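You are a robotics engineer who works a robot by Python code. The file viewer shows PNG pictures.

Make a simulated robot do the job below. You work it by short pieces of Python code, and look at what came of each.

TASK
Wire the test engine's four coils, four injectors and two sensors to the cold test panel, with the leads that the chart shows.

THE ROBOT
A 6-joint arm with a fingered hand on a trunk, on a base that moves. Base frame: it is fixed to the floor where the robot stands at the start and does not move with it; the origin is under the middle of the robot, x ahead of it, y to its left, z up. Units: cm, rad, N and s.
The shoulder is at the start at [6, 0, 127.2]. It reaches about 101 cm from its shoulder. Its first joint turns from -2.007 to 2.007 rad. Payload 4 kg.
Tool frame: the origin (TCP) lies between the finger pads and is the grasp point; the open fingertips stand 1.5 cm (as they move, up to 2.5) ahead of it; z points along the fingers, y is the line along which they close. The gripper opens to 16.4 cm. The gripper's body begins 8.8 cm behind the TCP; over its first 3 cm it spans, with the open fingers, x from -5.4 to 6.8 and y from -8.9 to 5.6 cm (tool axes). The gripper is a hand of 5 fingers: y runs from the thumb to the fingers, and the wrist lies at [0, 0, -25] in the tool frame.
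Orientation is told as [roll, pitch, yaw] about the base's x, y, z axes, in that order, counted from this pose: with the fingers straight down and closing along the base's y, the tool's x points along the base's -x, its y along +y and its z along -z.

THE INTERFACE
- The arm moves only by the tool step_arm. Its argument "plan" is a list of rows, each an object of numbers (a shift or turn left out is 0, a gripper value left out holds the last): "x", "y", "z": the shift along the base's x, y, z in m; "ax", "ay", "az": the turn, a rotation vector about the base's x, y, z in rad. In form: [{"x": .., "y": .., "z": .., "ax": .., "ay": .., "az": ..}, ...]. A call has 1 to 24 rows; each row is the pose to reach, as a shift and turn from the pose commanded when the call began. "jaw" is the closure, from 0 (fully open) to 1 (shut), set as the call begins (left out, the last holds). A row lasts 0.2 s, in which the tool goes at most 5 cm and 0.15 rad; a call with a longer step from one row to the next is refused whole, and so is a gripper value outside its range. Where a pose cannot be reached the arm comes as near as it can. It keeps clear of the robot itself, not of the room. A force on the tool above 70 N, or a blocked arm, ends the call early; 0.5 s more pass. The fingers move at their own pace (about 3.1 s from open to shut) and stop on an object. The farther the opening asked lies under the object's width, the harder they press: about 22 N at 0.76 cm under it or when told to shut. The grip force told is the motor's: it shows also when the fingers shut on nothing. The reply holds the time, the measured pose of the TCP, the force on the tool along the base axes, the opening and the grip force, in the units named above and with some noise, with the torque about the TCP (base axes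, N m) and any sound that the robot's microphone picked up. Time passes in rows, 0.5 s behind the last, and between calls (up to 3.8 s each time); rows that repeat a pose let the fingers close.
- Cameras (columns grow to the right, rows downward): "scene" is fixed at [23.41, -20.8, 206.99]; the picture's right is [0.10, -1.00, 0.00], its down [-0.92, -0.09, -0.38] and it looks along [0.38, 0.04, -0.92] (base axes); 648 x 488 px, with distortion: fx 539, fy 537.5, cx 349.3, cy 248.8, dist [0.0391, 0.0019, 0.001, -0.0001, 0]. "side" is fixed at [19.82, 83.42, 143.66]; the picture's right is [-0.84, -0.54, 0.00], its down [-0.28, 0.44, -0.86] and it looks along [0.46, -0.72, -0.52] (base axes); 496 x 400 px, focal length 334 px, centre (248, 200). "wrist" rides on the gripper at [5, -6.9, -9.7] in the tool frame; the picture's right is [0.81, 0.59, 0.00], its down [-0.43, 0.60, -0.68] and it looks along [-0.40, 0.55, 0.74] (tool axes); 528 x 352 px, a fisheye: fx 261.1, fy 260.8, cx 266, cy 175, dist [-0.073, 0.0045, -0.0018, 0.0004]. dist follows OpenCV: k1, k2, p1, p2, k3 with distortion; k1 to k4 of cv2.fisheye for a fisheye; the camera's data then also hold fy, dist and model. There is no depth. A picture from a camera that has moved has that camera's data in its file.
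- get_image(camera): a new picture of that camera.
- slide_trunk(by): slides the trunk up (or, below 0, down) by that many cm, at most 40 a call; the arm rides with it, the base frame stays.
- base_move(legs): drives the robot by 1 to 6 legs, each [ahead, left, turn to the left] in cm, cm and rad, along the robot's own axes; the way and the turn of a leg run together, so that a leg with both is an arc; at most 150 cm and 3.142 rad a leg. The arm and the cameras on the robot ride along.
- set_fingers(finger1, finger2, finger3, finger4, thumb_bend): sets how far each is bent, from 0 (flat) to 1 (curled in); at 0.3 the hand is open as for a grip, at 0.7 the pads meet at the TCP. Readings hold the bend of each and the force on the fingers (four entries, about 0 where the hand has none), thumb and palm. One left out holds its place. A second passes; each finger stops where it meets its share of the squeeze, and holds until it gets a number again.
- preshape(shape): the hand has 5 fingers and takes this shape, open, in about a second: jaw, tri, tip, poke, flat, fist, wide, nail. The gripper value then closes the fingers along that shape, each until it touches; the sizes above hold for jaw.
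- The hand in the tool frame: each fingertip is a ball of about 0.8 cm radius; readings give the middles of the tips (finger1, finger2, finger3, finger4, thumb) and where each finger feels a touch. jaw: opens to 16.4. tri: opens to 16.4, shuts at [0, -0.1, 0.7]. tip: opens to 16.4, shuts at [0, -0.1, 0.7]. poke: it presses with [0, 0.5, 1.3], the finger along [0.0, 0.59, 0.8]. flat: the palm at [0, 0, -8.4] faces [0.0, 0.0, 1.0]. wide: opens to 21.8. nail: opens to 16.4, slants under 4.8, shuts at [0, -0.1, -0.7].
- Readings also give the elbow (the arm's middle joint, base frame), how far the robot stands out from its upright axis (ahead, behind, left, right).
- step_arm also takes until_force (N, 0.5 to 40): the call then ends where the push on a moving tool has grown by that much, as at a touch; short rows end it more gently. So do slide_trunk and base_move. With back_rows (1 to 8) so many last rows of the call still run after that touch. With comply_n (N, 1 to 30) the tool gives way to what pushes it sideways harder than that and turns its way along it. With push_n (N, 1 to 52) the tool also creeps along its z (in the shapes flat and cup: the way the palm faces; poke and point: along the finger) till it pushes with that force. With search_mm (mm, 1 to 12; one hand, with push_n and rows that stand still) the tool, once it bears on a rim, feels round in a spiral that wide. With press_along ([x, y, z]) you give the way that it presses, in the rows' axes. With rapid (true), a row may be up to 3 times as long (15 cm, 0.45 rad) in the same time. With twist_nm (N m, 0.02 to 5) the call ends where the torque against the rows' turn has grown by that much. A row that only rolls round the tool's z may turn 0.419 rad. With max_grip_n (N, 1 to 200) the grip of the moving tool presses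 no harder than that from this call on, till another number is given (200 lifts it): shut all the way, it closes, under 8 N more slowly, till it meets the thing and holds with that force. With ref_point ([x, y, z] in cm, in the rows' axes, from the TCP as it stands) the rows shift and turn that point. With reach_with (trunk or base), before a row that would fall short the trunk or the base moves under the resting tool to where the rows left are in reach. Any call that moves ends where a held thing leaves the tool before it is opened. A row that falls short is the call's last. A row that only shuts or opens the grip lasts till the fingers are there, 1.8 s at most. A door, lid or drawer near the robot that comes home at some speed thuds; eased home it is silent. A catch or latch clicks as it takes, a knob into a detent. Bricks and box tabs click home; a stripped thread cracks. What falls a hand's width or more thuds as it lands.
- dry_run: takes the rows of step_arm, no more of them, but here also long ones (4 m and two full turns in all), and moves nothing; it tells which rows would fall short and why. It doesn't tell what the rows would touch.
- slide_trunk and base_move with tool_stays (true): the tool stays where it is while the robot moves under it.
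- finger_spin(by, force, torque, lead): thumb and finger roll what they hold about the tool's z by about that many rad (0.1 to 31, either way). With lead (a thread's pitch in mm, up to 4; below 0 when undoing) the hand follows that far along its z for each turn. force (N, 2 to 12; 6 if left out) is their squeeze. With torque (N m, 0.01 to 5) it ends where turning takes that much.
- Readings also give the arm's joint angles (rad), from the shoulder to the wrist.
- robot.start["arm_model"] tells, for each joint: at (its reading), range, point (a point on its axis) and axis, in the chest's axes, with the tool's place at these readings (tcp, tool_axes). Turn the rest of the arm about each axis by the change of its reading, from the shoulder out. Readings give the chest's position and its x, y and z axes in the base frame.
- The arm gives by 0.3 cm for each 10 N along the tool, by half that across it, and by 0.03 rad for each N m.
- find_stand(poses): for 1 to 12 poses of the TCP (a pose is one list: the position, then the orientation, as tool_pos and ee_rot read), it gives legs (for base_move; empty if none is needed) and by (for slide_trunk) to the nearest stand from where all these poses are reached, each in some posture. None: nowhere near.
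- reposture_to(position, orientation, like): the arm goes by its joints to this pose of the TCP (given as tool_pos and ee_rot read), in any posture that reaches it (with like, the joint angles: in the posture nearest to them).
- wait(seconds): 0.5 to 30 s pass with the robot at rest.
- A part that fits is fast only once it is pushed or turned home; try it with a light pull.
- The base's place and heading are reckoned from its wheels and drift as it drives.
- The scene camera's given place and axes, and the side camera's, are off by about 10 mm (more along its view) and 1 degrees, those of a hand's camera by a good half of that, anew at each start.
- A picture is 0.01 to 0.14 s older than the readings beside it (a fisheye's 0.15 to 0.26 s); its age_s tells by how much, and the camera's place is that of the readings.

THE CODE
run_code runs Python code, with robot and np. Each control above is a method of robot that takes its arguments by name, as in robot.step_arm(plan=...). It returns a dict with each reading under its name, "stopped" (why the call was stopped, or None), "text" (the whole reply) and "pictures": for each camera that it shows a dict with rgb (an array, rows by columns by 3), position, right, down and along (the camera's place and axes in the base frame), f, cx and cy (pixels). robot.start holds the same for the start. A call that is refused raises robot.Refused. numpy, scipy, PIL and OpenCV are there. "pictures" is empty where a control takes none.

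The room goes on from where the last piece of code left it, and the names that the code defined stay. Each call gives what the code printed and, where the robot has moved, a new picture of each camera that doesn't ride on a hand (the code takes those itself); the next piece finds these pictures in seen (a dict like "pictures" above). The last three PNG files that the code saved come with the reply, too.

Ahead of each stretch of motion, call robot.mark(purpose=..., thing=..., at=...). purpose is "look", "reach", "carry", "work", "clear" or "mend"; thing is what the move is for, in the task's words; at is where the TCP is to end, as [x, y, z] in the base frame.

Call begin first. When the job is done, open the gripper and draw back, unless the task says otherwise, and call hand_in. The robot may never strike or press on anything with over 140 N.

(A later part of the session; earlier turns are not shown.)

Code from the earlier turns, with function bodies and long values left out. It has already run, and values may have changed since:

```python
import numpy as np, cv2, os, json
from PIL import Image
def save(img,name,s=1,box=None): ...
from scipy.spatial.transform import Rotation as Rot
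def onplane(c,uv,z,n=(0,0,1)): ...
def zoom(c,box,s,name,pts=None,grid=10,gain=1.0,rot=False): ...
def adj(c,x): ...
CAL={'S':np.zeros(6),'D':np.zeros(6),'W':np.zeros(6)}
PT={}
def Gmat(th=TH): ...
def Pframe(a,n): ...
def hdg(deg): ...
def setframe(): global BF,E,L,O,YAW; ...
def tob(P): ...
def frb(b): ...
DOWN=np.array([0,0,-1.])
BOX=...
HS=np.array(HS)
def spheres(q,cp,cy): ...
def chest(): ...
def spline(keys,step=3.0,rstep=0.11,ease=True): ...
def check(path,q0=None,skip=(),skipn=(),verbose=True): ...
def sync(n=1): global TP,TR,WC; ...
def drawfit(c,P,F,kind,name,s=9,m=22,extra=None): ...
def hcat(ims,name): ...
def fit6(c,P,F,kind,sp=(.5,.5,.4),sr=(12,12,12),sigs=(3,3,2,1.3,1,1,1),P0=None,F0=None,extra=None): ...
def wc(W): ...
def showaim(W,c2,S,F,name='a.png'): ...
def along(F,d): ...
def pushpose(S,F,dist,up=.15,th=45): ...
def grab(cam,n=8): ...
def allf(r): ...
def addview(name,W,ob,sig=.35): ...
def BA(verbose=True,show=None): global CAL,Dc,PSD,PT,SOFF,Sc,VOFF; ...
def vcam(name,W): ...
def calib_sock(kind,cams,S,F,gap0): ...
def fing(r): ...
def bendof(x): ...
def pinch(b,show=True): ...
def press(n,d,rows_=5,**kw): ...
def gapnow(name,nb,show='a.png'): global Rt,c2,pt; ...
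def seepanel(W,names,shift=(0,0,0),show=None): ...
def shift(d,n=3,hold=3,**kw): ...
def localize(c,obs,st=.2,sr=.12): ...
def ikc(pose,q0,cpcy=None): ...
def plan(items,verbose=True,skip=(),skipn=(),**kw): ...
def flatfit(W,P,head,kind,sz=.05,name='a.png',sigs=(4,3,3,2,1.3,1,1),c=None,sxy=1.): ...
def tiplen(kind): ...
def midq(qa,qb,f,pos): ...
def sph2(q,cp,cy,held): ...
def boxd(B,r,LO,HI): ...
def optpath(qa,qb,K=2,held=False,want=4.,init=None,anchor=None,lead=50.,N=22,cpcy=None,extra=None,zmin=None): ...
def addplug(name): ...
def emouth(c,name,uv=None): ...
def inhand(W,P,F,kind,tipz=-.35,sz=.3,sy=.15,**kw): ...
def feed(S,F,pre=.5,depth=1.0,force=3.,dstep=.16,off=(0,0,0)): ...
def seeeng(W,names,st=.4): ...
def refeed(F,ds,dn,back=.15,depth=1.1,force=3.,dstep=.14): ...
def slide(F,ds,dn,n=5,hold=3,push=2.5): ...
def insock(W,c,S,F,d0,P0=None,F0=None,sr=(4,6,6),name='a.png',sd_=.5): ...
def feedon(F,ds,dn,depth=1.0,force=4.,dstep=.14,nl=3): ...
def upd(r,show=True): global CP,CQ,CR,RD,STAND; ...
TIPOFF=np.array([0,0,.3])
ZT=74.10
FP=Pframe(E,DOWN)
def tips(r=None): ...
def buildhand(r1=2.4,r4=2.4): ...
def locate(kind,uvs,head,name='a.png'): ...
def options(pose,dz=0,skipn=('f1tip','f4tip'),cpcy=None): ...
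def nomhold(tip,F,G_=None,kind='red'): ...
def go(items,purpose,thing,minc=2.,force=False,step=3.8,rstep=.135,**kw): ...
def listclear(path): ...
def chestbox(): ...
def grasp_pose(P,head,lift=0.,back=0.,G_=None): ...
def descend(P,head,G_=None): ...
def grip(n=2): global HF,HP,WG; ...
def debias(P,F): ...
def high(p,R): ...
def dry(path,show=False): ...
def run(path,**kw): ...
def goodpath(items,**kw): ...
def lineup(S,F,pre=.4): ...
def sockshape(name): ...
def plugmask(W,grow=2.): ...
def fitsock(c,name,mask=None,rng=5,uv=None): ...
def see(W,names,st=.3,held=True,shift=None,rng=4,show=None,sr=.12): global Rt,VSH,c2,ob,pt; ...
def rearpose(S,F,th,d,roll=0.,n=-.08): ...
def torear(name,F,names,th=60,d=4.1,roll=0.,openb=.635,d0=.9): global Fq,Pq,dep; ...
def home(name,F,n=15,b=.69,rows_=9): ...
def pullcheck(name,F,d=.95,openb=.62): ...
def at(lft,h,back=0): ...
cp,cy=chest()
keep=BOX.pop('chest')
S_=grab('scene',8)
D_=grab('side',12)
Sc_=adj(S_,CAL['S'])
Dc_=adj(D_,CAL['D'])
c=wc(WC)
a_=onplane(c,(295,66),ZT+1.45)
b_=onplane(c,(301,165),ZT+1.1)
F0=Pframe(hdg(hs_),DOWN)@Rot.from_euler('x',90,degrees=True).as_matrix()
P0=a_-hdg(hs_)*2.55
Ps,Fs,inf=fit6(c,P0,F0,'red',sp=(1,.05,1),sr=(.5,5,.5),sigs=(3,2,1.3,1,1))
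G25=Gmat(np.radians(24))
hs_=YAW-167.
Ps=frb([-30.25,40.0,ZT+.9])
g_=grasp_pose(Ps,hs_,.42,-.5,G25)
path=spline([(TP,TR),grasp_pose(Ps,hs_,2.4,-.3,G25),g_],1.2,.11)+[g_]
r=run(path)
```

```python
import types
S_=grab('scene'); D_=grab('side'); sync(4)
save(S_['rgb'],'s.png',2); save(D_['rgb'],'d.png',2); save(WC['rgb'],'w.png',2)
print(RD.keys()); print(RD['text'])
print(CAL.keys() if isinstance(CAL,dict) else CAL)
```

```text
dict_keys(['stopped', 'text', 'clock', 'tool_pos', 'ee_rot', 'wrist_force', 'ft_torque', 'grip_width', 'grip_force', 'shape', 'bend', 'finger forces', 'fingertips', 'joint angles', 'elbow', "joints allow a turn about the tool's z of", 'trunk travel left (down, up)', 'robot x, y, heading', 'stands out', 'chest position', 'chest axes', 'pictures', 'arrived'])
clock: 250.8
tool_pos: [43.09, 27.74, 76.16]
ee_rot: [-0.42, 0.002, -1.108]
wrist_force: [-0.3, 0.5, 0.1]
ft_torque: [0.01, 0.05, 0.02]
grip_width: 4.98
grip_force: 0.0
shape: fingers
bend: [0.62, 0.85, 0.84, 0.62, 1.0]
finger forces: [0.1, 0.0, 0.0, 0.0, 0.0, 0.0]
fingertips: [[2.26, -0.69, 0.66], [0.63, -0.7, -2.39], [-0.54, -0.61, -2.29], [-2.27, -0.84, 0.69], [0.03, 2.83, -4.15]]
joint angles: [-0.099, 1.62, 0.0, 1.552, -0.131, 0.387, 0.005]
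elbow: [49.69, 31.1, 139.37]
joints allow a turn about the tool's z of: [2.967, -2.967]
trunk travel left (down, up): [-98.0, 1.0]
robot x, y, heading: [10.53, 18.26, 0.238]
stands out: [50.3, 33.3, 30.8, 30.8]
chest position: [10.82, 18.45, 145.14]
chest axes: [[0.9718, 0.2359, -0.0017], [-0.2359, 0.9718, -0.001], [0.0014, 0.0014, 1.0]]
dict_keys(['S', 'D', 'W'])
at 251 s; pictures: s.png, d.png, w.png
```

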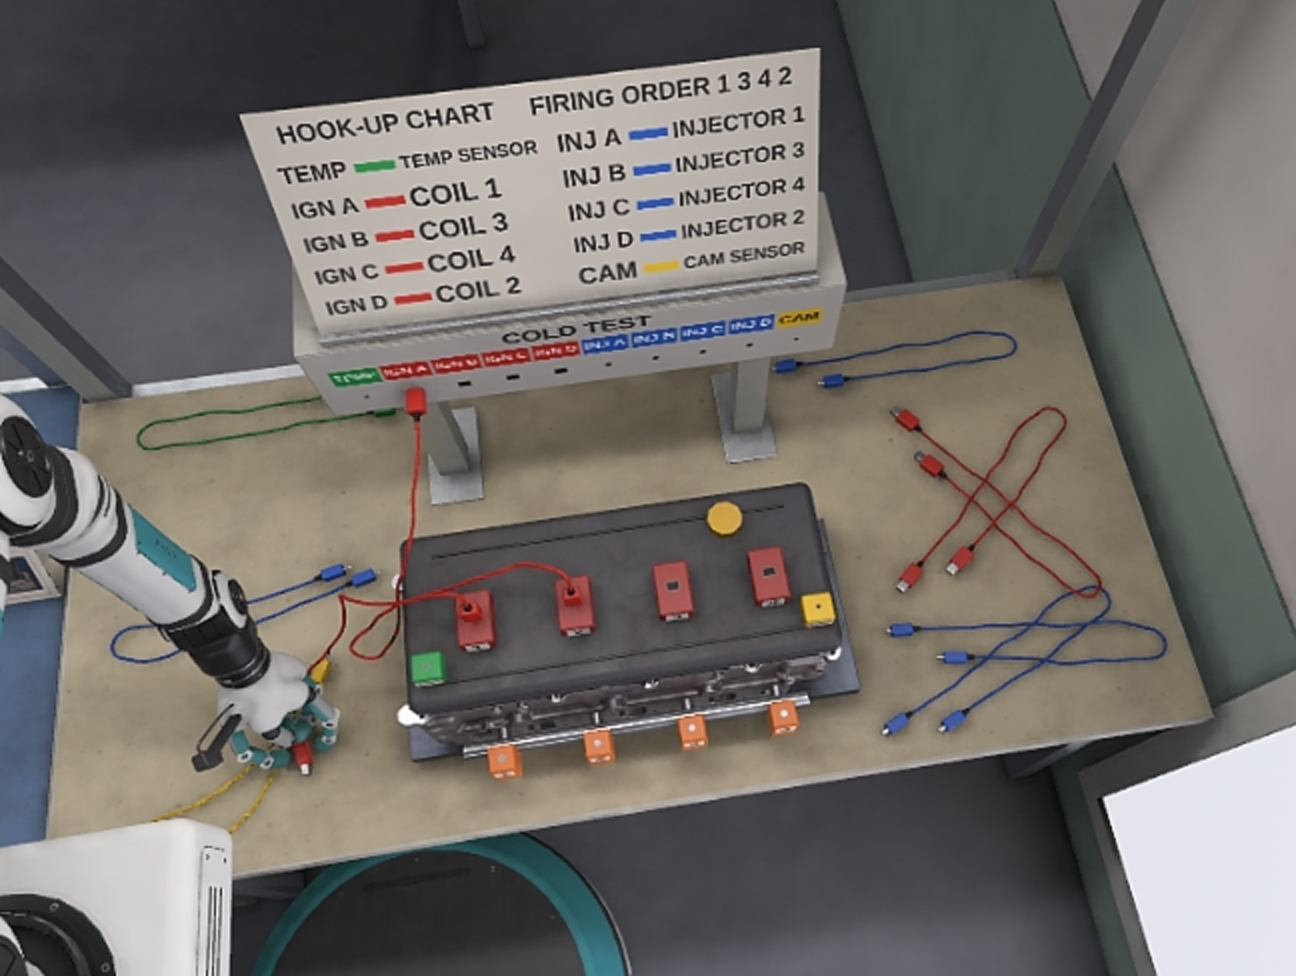

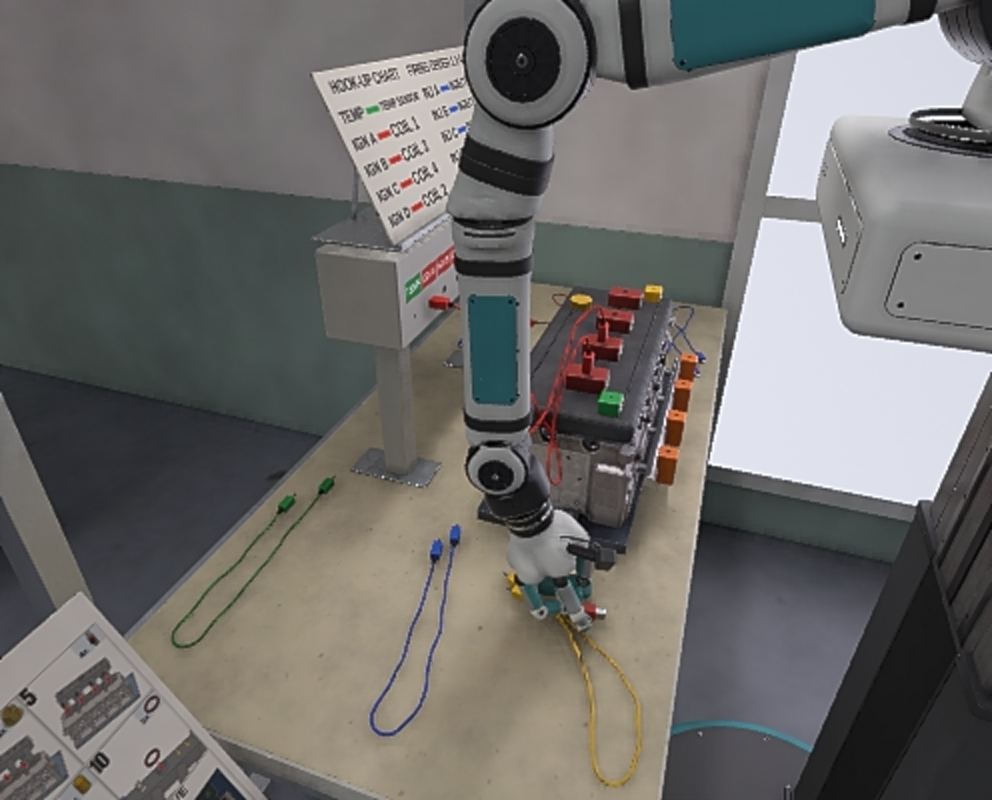

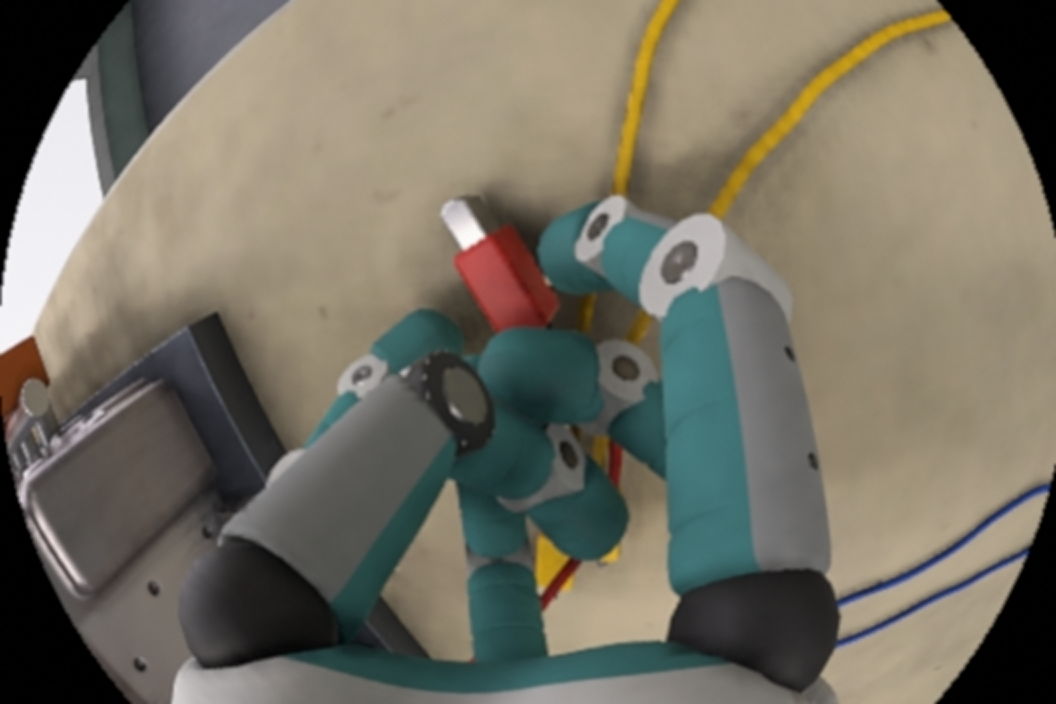

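```python
print(E,globals().get('L'),tob(TP))
def bv(e,l,z): return frb(np.array([e,l,z],float))-frb(np.zeros(3))
tgt=TP+bv(0,-3,11)
robot.mark(purpose='mend',thing='red lead of coil 2: lift it off the yellow lead',at=tgt.round(1).tolist())
pinch(.78); sync()
pinch(.9); sync()
W0=WC
path=spline([(TP,TR),(TP+bv(0,0,3),TR),(tgt,TR)],step=2.0)
check(path)
r=run(path); fing(r); sync(4)
save(WC['rgb'],'w.png',2)
D_=grab('side'); zoom(D_,(200,180,360,360),5,'d.png',grid=None) if False else save(D_['rgb'],'d.png',5,(200,180,360,360))
```

```text
[0.97 0.24 0.  ] [-0.24  0.97  0.  ] [-29.16  40.19  75.97]
t=251.7 q [-0.1   1.62  1.55 -0.13  0.39  0.01] stop:  ['touch: [[0.69, -0.33, 0.41], -, -, [-0.69, -0.29, 0.44], -]']
   bend 0.68 0.69 f1 [ 1.35 -0.27  0.83] f4 [-1.17 -0.26  0.7 ] forces [5.3, 0.0, 0.0, 5.0, 0.1, 0.1] F bench [ 0.1 -0.2  0.1]
t=252.7 q [-0.1   1.62  1.55 -0.13  0.39  0.01] stop:  ['touch: [[0.7, -0.23, 0.56], -, -, [-0.67, -0.16, 0.44], -]']
   bend 0.69 0.7 f1 [ 1.31 -0.18  0.77] f4 [-1.2  -0.23  0.68] forces [7.8, 0.1, 0.0, 7.5, 0.0, 0.1] F bench [-0.3  0.3  0.8]
rows 7 margin 0.70 dq 0.06 q end [-0.02  1.32  1.86 -0.22  0.38  0.02] min clear [(1.6, 'table', 'f4tip', 0), (3.5, 'table', 'f4tip', 1)] end (5.9, 'loop1', 'kn', 6)
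t=254.5 q [-0.02  1.31  1.87 -0.22  0.38  0.01] stop:  ['touch: [[0.71, -0.12, 0.47], -, -, [-0.71, -0.23, 0.42], -]']
   err [ 0.17 -0.05  0.07] [-0.01  0.04  0.01] bench [-29.    37.1   87.04]
   bend 0.69 0.7 f1 [ 1.31 -0.18  0.77] f4 [-1.2  -0.23  0.68] forces [7.5, 0.1, 0.0, 7.5, 0.0, 0.1] F bench [-0.3 -0.3 -0.6]
at 255 s; pictures: scene, side, w.png, d.png
```

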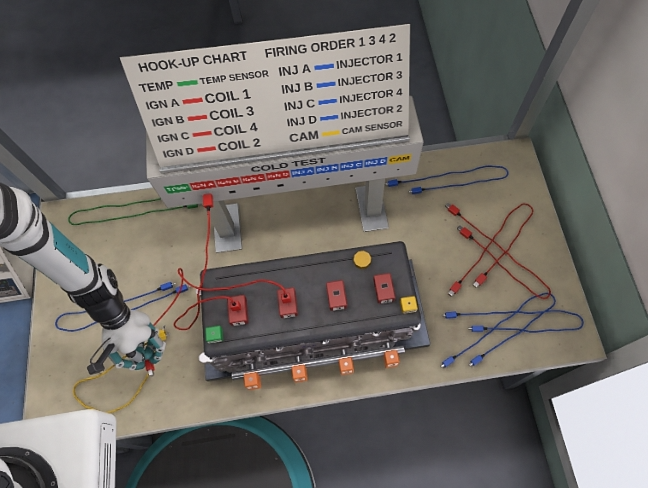

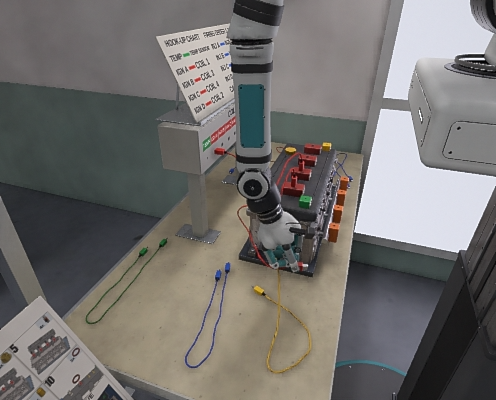

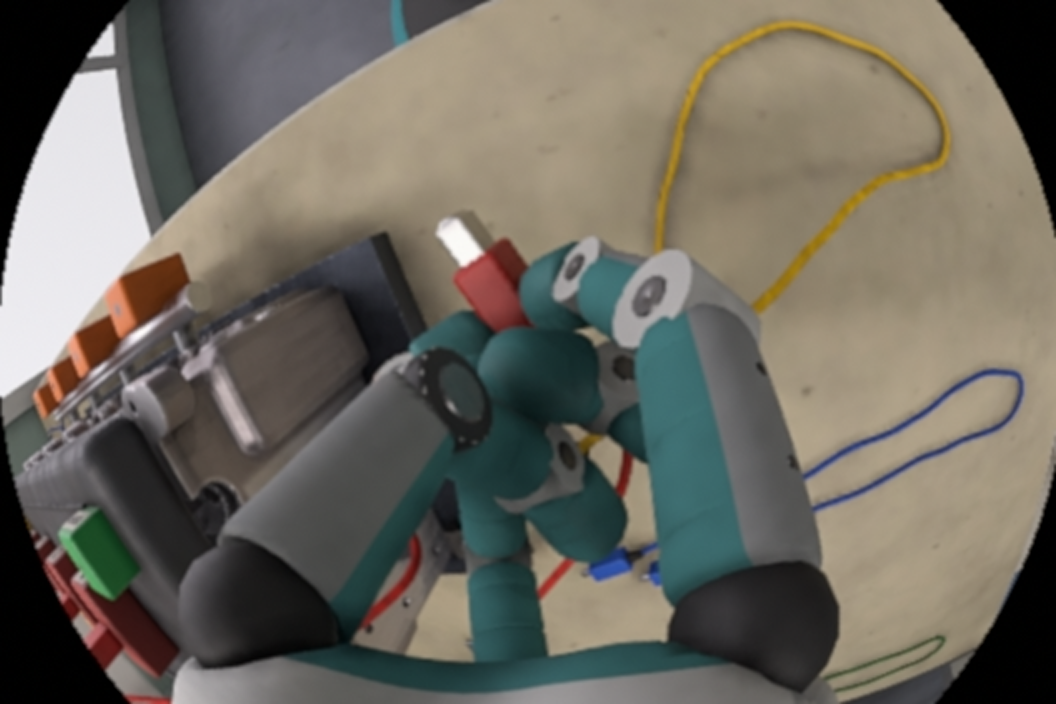

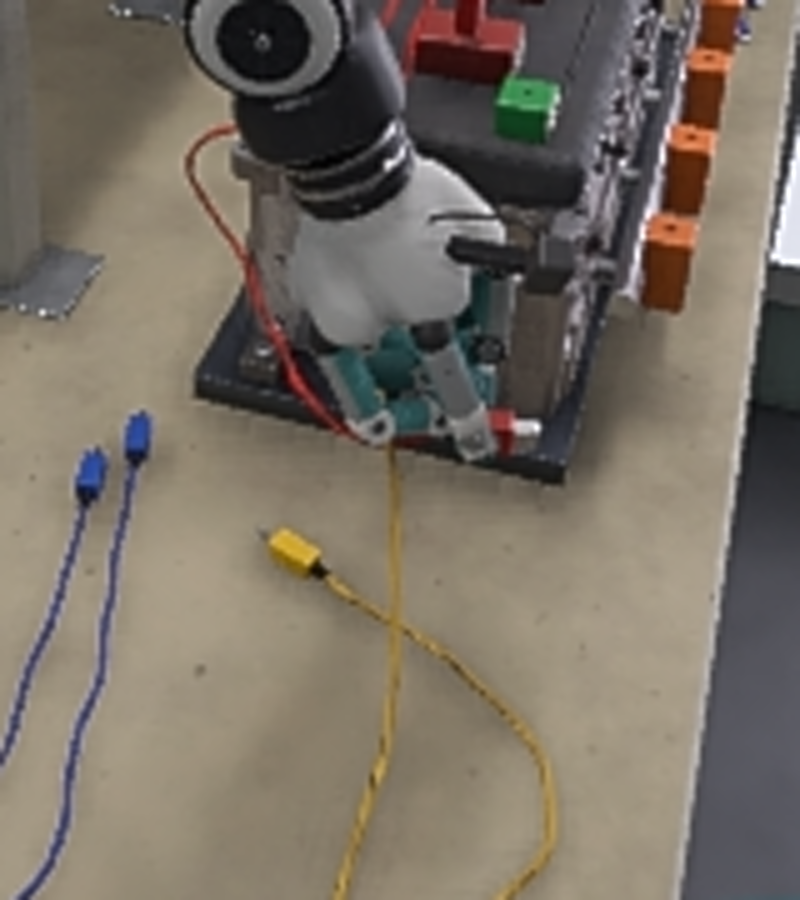

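```python
S_=grab('scene',12); D_=grab('side',12)
save(S_['rgb'],'s.png',6,(60,255,240,420)); save(D_['rgb'],'d.png',8,(225,195,325,310))
Sc_=adj(S_,CAL['S']); Dc_=adj(D_,CAL['D'])
print(type(Sc_), Sc_.keys())
```

```text
<class 'dict'> dict_keys(['position', 'right', 'down', 'along', 'f', 'cx', 'cy', 'fy', 'dist', 'model', 'age_s', 'rgb', 'f32'])
at 255 s; pictures: s.png, d.png
```

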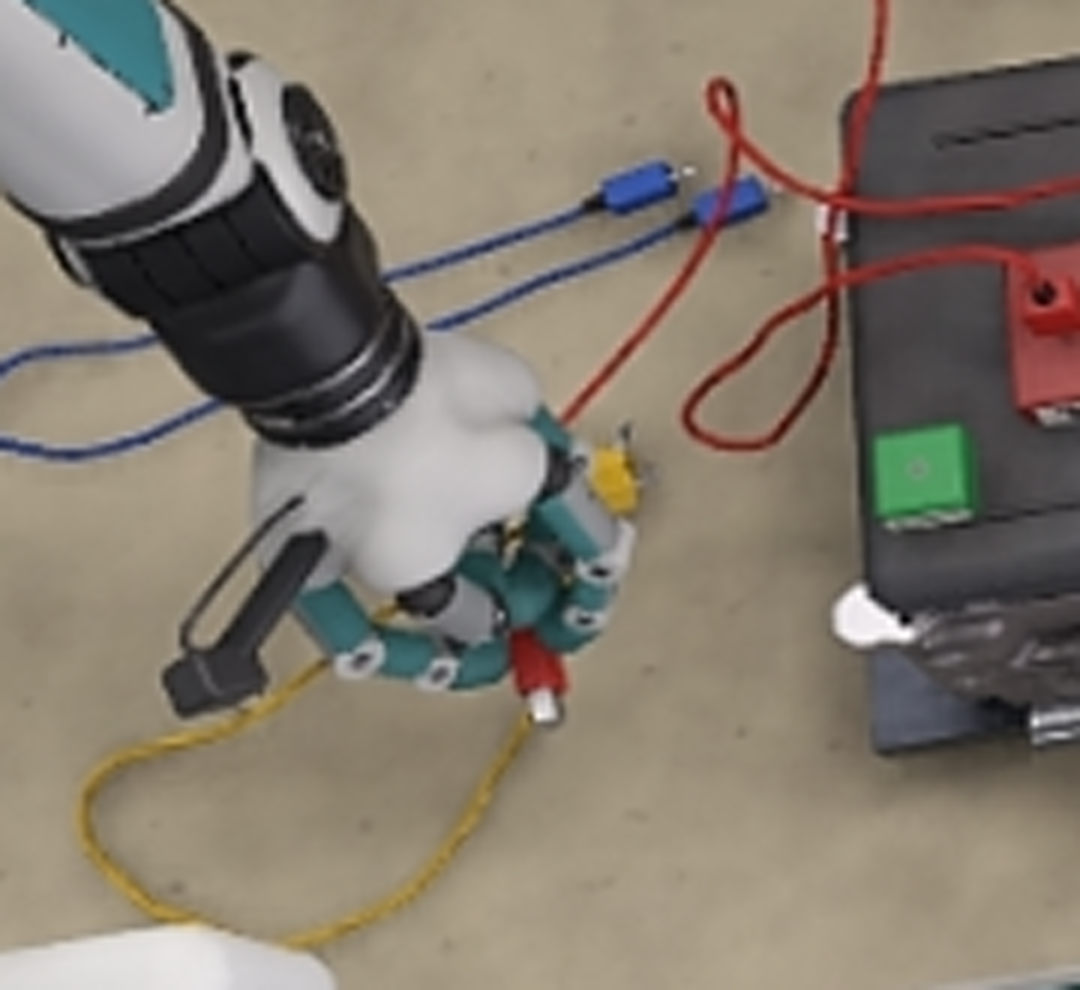

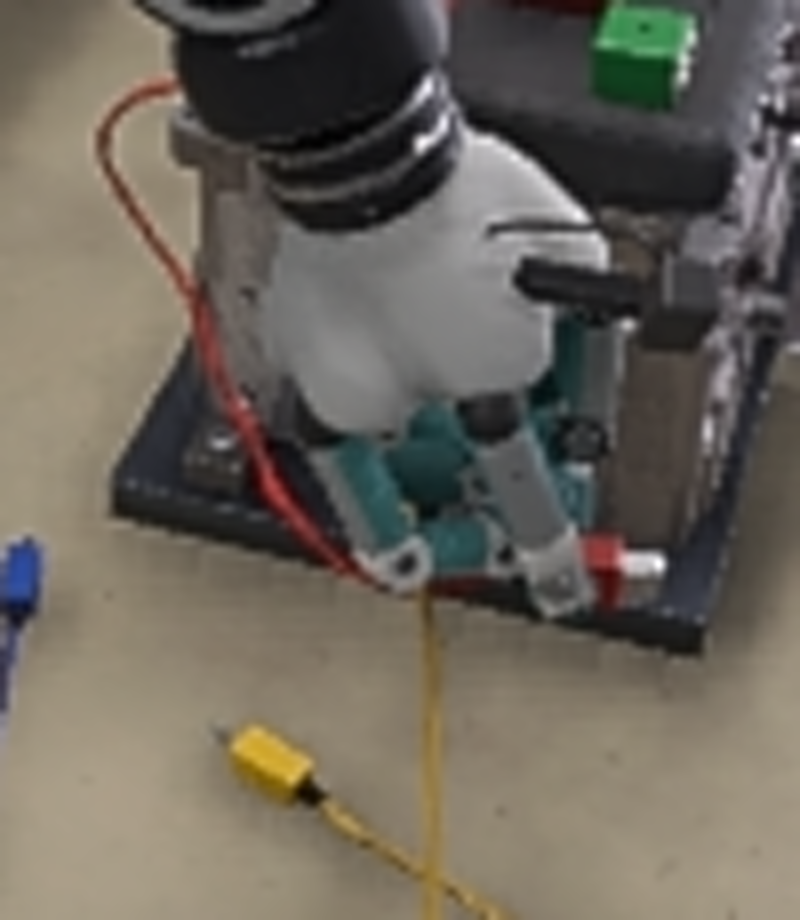

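```python
for uv in [(259,290),(279,304),(296,317),(309,335),(309,352),(298,366),(278,373),(268,366),(270,352),(276,330),(279,305)]:
    print(uv,tob(onplane(Dc_,uv,ZT+.2)).round(1))
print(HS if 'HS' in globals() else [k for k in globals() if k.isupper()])
cp,cy=chest()
sp=spheres(CQ,cp,cy)
print(type(sp), len(sp)); print(sp[:3] if isinstance(sp,list) else sp)
```

```text
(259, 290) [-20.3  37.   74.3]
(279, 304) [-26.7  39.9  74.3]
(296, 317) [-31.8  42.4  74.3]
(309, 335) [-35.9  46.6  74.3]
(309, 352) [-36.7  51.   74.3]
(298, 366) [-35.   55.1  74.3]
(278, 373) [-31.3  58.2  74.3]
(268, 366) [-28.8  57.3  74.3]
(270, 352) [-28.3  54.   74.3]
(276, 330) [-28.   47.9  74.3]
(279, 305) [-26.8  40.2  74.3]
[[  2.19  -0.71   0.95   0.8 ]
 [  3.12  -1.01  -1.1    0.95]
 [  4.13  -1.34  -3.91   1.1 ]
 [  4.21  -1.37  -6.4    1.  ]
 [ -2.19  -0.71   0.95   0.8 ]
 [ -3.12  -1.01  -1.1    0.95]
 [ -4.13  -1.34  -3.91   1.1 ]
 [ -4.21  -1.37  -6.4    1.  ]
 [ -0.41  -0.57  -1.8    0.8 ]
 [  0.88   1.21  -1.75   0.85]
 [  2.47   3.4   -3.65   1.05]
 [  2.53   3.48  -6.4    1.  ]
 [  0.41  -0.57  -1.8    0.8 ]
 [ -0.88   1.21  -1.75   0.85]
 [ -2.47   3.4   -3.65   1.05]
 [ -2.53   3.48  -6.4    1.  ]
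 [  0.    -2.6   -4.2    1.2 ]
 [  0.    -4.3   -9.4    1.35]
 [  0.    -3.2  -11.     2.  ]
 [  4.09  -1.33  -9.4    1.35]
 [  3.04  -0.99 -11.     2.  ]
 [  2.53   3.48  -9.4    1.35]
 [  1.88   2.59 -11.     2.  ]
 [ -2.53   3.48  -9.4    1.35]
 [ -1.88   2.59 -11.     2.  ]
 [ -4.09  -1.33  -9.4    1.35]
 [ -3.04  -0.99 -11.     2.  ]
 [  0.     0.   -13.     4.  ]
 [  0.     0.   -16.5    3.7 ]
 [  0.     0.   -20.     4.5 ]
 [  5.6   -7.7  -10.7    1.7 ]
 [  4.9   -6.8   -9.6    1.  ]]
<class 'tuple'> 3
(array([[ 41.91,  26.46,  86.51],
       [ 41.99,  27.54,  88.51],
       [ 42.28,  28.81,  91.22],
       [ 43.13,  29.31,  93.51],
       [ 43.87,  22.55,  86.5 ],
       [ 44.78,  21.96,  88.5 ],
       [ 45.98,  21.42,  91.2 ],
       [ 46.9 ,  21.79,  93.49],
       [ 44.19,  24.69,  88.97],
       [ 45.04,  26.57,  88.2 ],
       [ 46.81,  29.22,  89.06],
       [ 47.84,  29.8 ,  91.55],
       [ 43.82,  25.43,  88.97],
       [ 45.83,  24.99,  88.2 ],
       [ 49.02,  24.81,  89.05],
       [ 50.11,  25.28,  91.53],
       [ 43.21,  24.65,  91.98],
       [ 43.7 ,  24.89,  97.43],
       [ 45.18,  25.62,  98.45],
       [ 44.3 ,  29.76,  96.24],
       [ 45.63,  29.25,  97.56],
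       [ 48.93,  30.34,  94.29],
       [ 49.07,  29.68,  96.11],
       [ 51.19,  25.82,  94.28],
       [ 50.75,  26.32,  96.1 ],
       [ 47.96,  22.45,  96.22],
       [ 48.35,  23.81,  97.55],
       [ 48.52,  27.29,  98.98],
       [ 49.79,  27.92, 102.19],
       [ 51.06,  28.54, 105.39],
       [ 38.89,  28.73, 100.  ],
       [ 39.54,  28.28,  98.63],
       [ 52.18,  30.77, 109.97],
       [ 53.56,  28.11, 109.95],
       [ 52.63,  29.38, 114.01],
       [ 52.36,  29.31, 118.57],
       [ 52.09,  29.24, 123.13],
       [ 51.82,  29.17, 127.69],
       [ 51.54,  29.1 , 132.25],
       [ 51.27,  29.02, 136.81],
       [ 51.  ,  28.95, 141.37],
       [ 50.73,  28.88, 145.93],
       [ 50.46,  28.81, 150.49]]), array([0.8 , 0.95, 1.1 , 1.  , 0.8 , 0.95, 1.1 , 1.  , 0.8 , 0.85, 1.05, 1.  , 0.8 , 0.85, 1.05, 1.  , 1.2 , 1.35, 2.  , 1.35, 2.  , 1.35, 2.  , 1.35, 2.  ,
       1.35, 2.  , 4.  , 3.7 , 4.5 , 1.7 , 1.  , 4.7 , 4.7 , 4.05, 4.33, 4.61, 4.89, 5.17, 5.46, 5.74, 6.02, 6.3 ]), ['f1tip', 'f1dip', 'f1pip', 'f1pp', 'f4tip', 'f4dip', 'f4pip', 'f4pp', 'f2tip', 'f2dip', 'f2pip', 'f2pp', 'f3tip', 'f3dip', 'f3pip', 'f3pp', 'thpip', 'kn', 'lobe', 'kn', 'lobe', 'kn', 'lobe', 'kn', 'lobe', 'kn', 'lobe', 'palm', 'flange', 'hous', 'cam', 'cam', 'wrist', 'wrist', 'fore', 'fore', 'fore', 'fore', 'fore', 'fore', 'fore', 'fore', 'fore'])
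at 255 s; pictures: none, as the robot has not moved
```

```python
a_=hdg(193+YAW)
ft=np.array(RD['fingertips']); print(ft)
t_=tips(); print(t_)
Rr=Rot.from_rotvec(a_*np.radians(50)).as_matrix()@TR
f1=np.array([1.31,-.18,.77])+TIPOFF; mid=np.array([.05,-.2,.72])+TIPOFF
C=frb(np.array([-33.5,36.5,0]))
p=C-Rr@mid; p[2]=ZT+.8+.3-(Rr@f1)[2]
print('plug centre z',(p+Rr@mid)[2]-ZT)
path=spline([(TP,TR),(p+np.array([0,0,3.5]),Rot.from_rotvec(a_*np.radians(40)).as_matrix()@TR),(p,Rr)],step=2.2,rstep=.11)
check(path); listclear(path); print(dry(path))
```

```text
[[ 1.31 -0.18  0.47]
 [ 0.63 -0.7  -2.39]
 [-0.54 -0.61 -2.29]
 [-1.2  -0.23  0.38]
 [-0.01  2.8  -4.31]]
[[ 1.31 -0.18  0.77]
 [-1.2  -0.23  0.68]]
plug centre z 2.099288141230062
rows 10 margin 0.51 dq 0.28 q end [-0.54  1.84  1.36 -0.76  0.9   1.29] min clear [(-0.2, 'table', 'f1tip', 9), (0.8, 'table', 'f1tip', 8)] end (-0.2, 'table', 'f1tip', 9)
0 [-30.  37.  87.] [-0.05  1.32  1.88 -0.33  0.38  0.17] [(6.5, 'loop1', 'kn'), (7.0, 'loop2', 'kn')]
2 [-31.  37.  86.] [-0.18  1.37  1.88 -0.68  0.39  0.71] [(8.2, 'elugs', 'f4pip'), (8.9, 'loop1', 'f3pip')]
4 [-32.  37.  84.] [-0.31  1.47  1.81 -0.84  0.5   1.05] [(7.3, 'table', 'f1tip'), (9.1, 'elugs', 'f4dip')]
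6 [-33.  37.  81.] [-0.43  1.61  1.67 -0.83  0.66  1.21] [(4.4, 'table', 'f1tip'), (8.9, 'ebase', 'f4tip')]
8 [-33.  37.  78.] [-0.52  1.79  1.42 -0.77  0.85  1.28] [(0.8, 'table', 'f1tip'), (7.6, 'ebase', 'f4tip')]
True
at 255 s; pictures: scene, side
```

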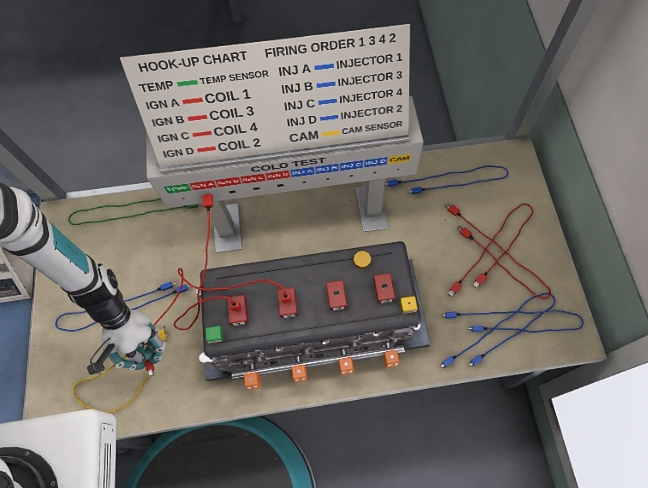

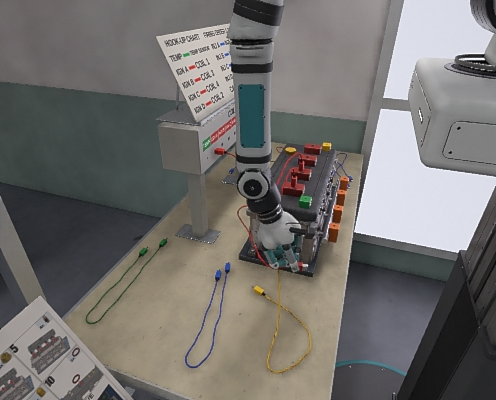

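```python
f1=t_[0]; mid=t_.mean(0)
p=C-Rr@mid; p[2]=ZT+.8+.3-(Rr@f1)[2]
path=spline([(TP,TR),(p+np.array([0,0,3.5]),Rot.from_rotvec(a_*np.radians(40)).as_matrix()@TR),(p,Rr)],step=2.2,rstep=.11)
check(path)
robot.mark(purpose='mend',thing='red plug of coil 2 lead: lay it flat on the bench',at=p.round(1).tolist())
r=run(path); fing(r); sync(2); Wa=WC
if r['arrived']:
    r=upd(robot.set_fingers(finger4=.6)); fing(r); sync(3)
    hcat([Image.fromarray(Wa['rgb']).resize((792,528)),Image.fromarray(WC['rgb']).resize((792,528))],'w.png')
S_=grab('scene',8); save(S_['rgb'],'s.png',6,(60,255,240,420))
```

```text
rows 10 margin 0.51 dq 0.29 q end [-0.54  1.84  1.36 -0.76  0.9   1.29] min clear [(-0.3, 'table', 'f1tip', 9), (0.6, 'table', 'f1tip', 8)] end (-0.3, 'table', 'f1tip', 9)
t=257.3 q [-0.54  1.84  1.36 -0.76  0.9   1.3 ] stop:  ['touch: [[0.69, -0.11, 0.48], -, -, [-0.72, -0.15, 0.34], -]']
   err [-0.11  0.08 -0.1 ] [-0.23 -0.08  0.07] bench [-33.21  37.11  76.51]
   bend 0.69 0.7 f1 [ 1.31 -0.18  0.77] f4 [-1.2  -0.23  0.68] forces [7.7, 0.1, 0.0, 7.6, 0.0, 0.1] F bench [-0.1  0.1  1.7]
t=258.8 q [-0.54  1.84  1.36 -0.76  0.9   1.3 ] stop:  
   bend 0.69 0.6 f1 [ 1.31 -0.18  0.77] f4 [-2.67 -0.76  0.94] forces [0.0, 0.0, 0.1, 0.1, 0.1, 0.1] F bench [ 0.4 -0.1  0.9]
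Traceback (most recent call last):
  File "code158", line 10, in <module>
    hcat([Image.fromarray(Wa['rgb']).resize((792,528)),Image.fromarray(WC['rgb']).resize((792,528))],'w.png')
    ~~~~^^^^^^^^^^^^^^^^^^^^^^^^^^^^^^^^^^^^^^^^^^^^^^^^^^^^^^^^^^^^^^^^^^^^^^^^^^^^^^^^^^^^^^^^^^^^^^^^^^^^^
  File "code48", line 3, in hcat
    h=max(i.shape[0] for i in ims); im=np.hstack([cv2.copyMakeBorder(i,0,h-i.shape[0],0,4,cv2.BORDER_CONSTANT) for i in ims])
  File "code48", line 3, in <genexpr>
    h=max(i.shape[0] for i in ims); im=np.hstack([cv2.copyMakeBorder(i,0,h-i.shape[0],0,4,cv2.BORDER_CONSTANT) for i in ims])
          ^^^^^^^
AttributeError: 'Image' object has no attribute 'shape'. Did you mean: 'save'?
at 259 s; pictures: scene, side
```

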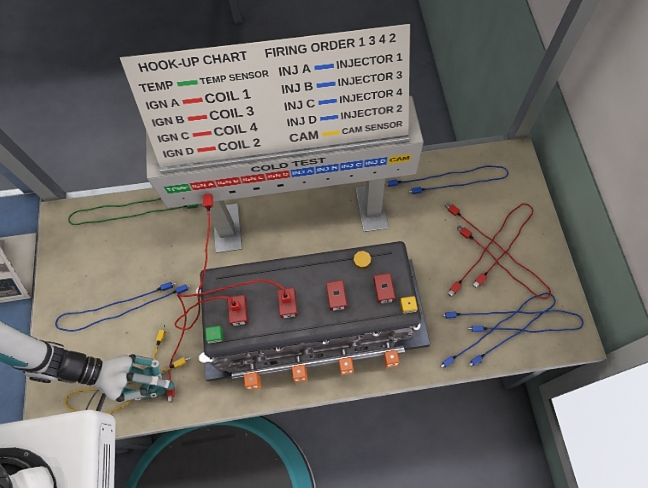

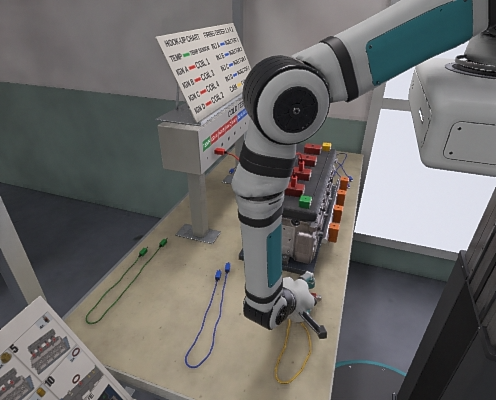

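```python
sync(4); save(WC['rgb'],'w.png',2)
S_=grab('scene',12); save(S_['rgb'],'s.png',8,(110,305,220,420))
```

```text
at 259 s; pictures: w.png, s.png
```

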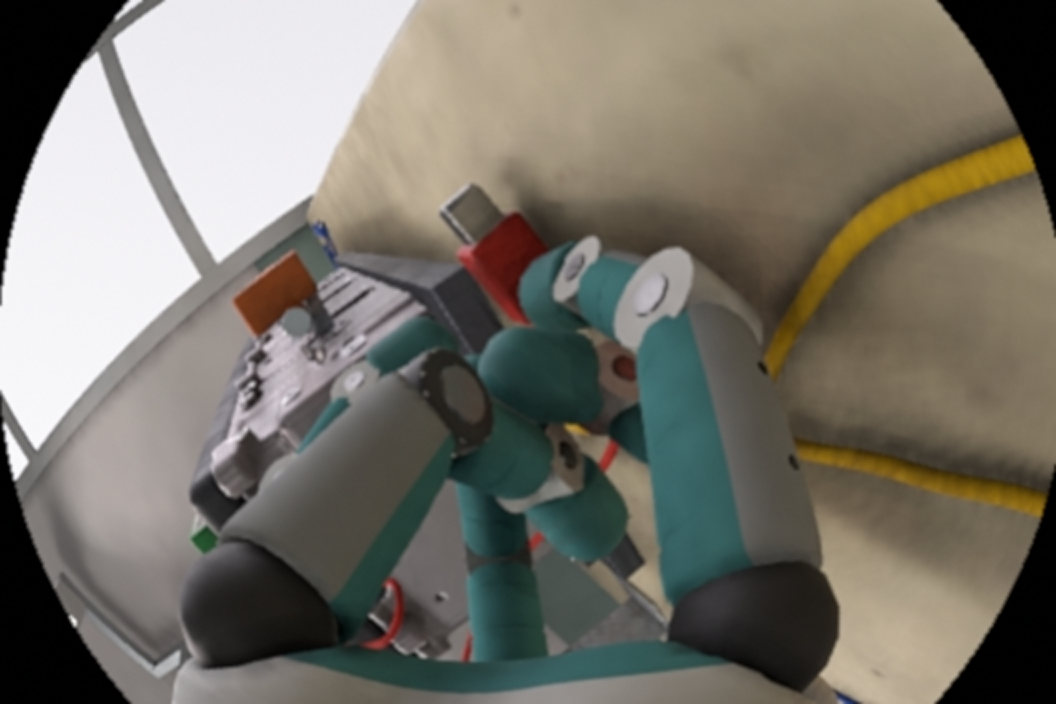

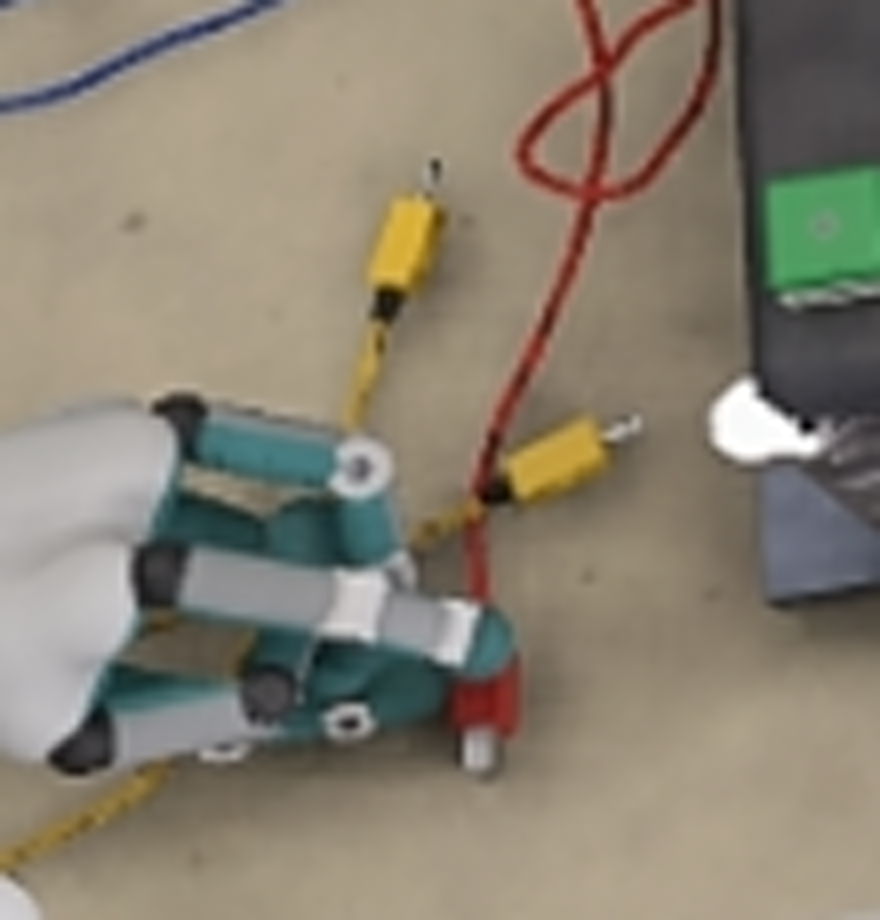

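```python
c_=wc(WC)
ims=[]
for rho in (0,25):
    F0=Pframe(a_,DOWN); F0=Rot.from_rotvec(a_*np.radians(rho-90)).as_matrix()@F0
    P0=TP+TR@mid+bv(0,-.6,0)+a_*.5; P0[2]=ZT+.95
    out=fit6(c_,P0,F0,'red',sp=(.8,.8,.15),sr=(25,6,12))
    P1,F1=out[:2]
    print(tob(P1),P1[2]-ZT,'roll from flat',np.degrees(np.arctan2(F1[2,1],-F1[2,2])),'axis',F1[:,0],out[2] if len(out)>2 else '')
    ims.append(drawfit(c_,P1,F1,'red','a%d.png'%rho,8))
```

```text
[-34.14  35.29  75.12] 1.022174292779951 roll from flat 89.2445489318395 axis [-0.91 -0.41  0.01] {'x': [0.17, 0.07, -0.58, 0.74, -2.44, 0.75, -0.13, 0.01], 'sd': [0.01, 0.02, 0.08, 1.43, 1.7, 0.73], 'cost': 82}
[-34.17  35.4   75.14] 1.0402725966961412 roll from flat 49.37549473857949 axis [-0.97 -0.22  0.06] {'x': [0.18, -0.12, -0.46, 15.15, -10.18, 10.36, 0.49, 0.44], 'sd': [0.01, 0.07, 0.07, 1.48, 0.67, 0.82], 'cost': 64}
at 259 s; pictures: a0.png, a25.png
```

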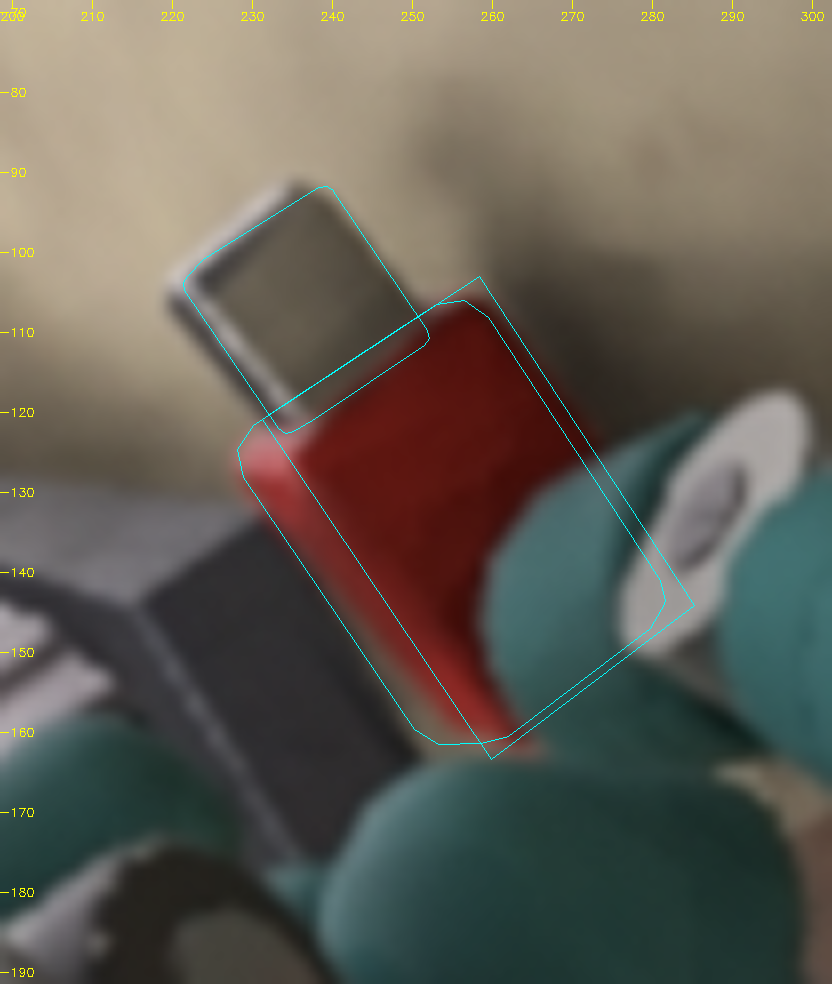

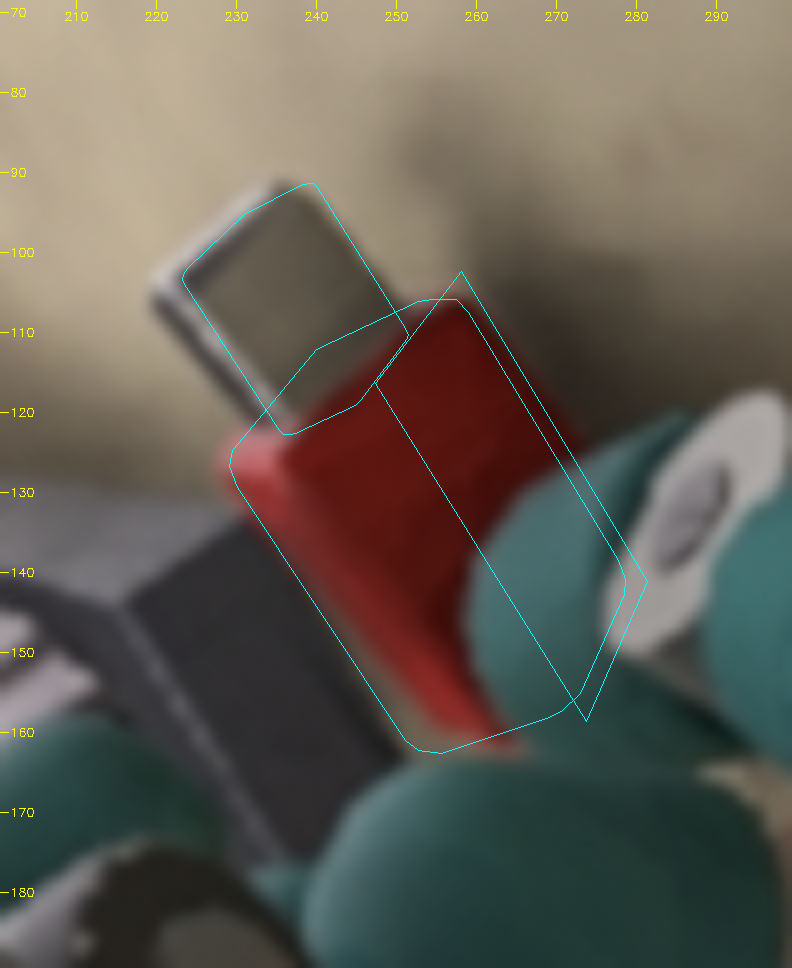

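```python
Ps=frb(np.array([-34.14,35.29,ZT])); hs_=190.6+YAW
a_=hdg(hs_); rt=np.cross(a_,[0,0,1.]); print('right in bench',rt@E,rt@bv(0,1,0))
t_=tips(); t4=t_[1]
_,R0=grasp_pose(Ps,hs_,G_=G25)
def tip4(x,z,R=R0): return (Ps+rt*x+np.array([0,0,z])-R@t4,R)
cur=TP+TR@t4-Ps; print('tip4 now',cur@rt,cur@a_,cur[2])
Rm=Rot.from_rotvec(a_*np.radians(22)).as_matrix()@R0
p1=spline([(TP,TR),tip4(-1.5,3.6,Rm),tip4(-1.95,2.2,Rot.from_rotvec(a_*np.radians(5)).as_matrix()@R0),tip4(-1.8,1.3)],step=1.2,rstep=.125)
p2=spline([tip4(-1.8,1.3),tip4(-1.45,1.35),tip4(-.85,2.0),tip4(-.2,2.45),tip4(.6,2.6),tip4(1.2,3.0),tip4(1.4,4.5)],step=.55,ease=False)
path=p1+p2
for p,R in path:
    x=[(p+R@t-Ps) for t in t_]; print([ (round(v@rt,2),round(v[2],2)) for v in x])
check(path)
```

```text
right in bench -0.1839513506127201 0.9829353491495529
tip4 now -0.549346042977128 -0.231190717657632 4.140311370429501
[(np.float64(2.01), np.float64(1.24)), (np.float64(-0.68), np.float64(4.19))]
[(np.float64(2.07), np.float64(1.54)), (np.float64(-0.91), np.float64(4.19))]
[(np.float64(2.12), np.float64(1.76)), (np.float64(-1.13), np.float64(4.07))]
[(np.float64(2.15), np.float64(1.92)), (np.float64(-1.33), np.float64(3.86))]
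[(np.float64(2.16), np.float64(2.04)), (np.float64(-1.51), np.float64(3.58))]
[(np.float64(2.09), np.float64(2.05)), (np.float64(-1.73), np.float64(3.19))]
[(np.float64(2.0), np.float64(1.92)), (np.float64(-1.92), np.float64(2.63))]
[(np.float64(2.06), np.float64(1.59)), (np.float64(-1.91), np.float64(1.87))]
[(np.float64(2.18), np.float64(1.22)), (np.float64(-1.8), np.float64(1.3))]
[(np.float64(2.67), np.float64(1.35)), (np.float64(-1.31), np.float64(1.43))]
[(np.float64(2.98), np.float64(1.75)), (np.float64(-1.0), np.float64(1.83))]
[(np.float64(3.35), np.float64(2.1)), (np.float64(-0.63), np.float64(2.19))]
[(np.float64(3.78), np.float64(2.37)), (np.float64(-0.2), np.float64(2.45))]
[(np.float64(4.28), np.float64(2.46)), (np.float64(0.3), np.float64(2.54))]
[(np.float64(4.78), np.float64(2.6)), (np.float64(0.8), np.float64(2.68))]
[(np.float64(5.17), np.float64(2.9)), (np.float64(1.19), np.float64(2.98))]
[(np.float64(5.3), np.float64(3.4)), (np.float64(1.32), np.float64(3.48))]
[(np.float64(5.36), np.float64(3.91)), (np.float64(1.38), np.float64(3.99))]
[(np.float64(5.38), np.float64(4.42)), (np.float64(1.4), np.float64(4.5))]
rows 19 margin 0.58 dq 0.32 q end [-0.07  1.54  1.76 -0.17  0.26  0.07] min clear [(-0.2, 'table', 'f1tip', 0), (0.2, 'table', 'f1tip', 1)] end (3.7, 'table', 'f1tip', 18)
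at 259 s; pictures: none, as the robot has not moved
```

```python
robot.mark(purpose='mend',thing='red plug of coil 2 lead: tip it flat',at=path[-1][0].round(1).tolist())
r=run(path); fing(r); sync(4); save(WC['rgb'],'w.png',2)
S_=grab('scene',8); save(S_['rgb'],'s.png',8,(110,305,220,420))
```

```text
t=263.1 q [-0.07  1.53  1.77 -0.17  0.26  0.07] stop:  
   err [-0.04 -0.1   0.15] [ 0.06 -0.1  -0.35] bench [-33.9  39.4  79.3]
   bend 0.69 0.6 f1 [ 1.26 -0.05  0.76] f4 [-2.71 -0.92  0.83] forces [0.0, 0.0, 0.0, 0.0, 0.0, 0.0] F bench [ 0.3  0.3 -0.3]
at 263 s; pictures: scene, side, w.png, s.png
```

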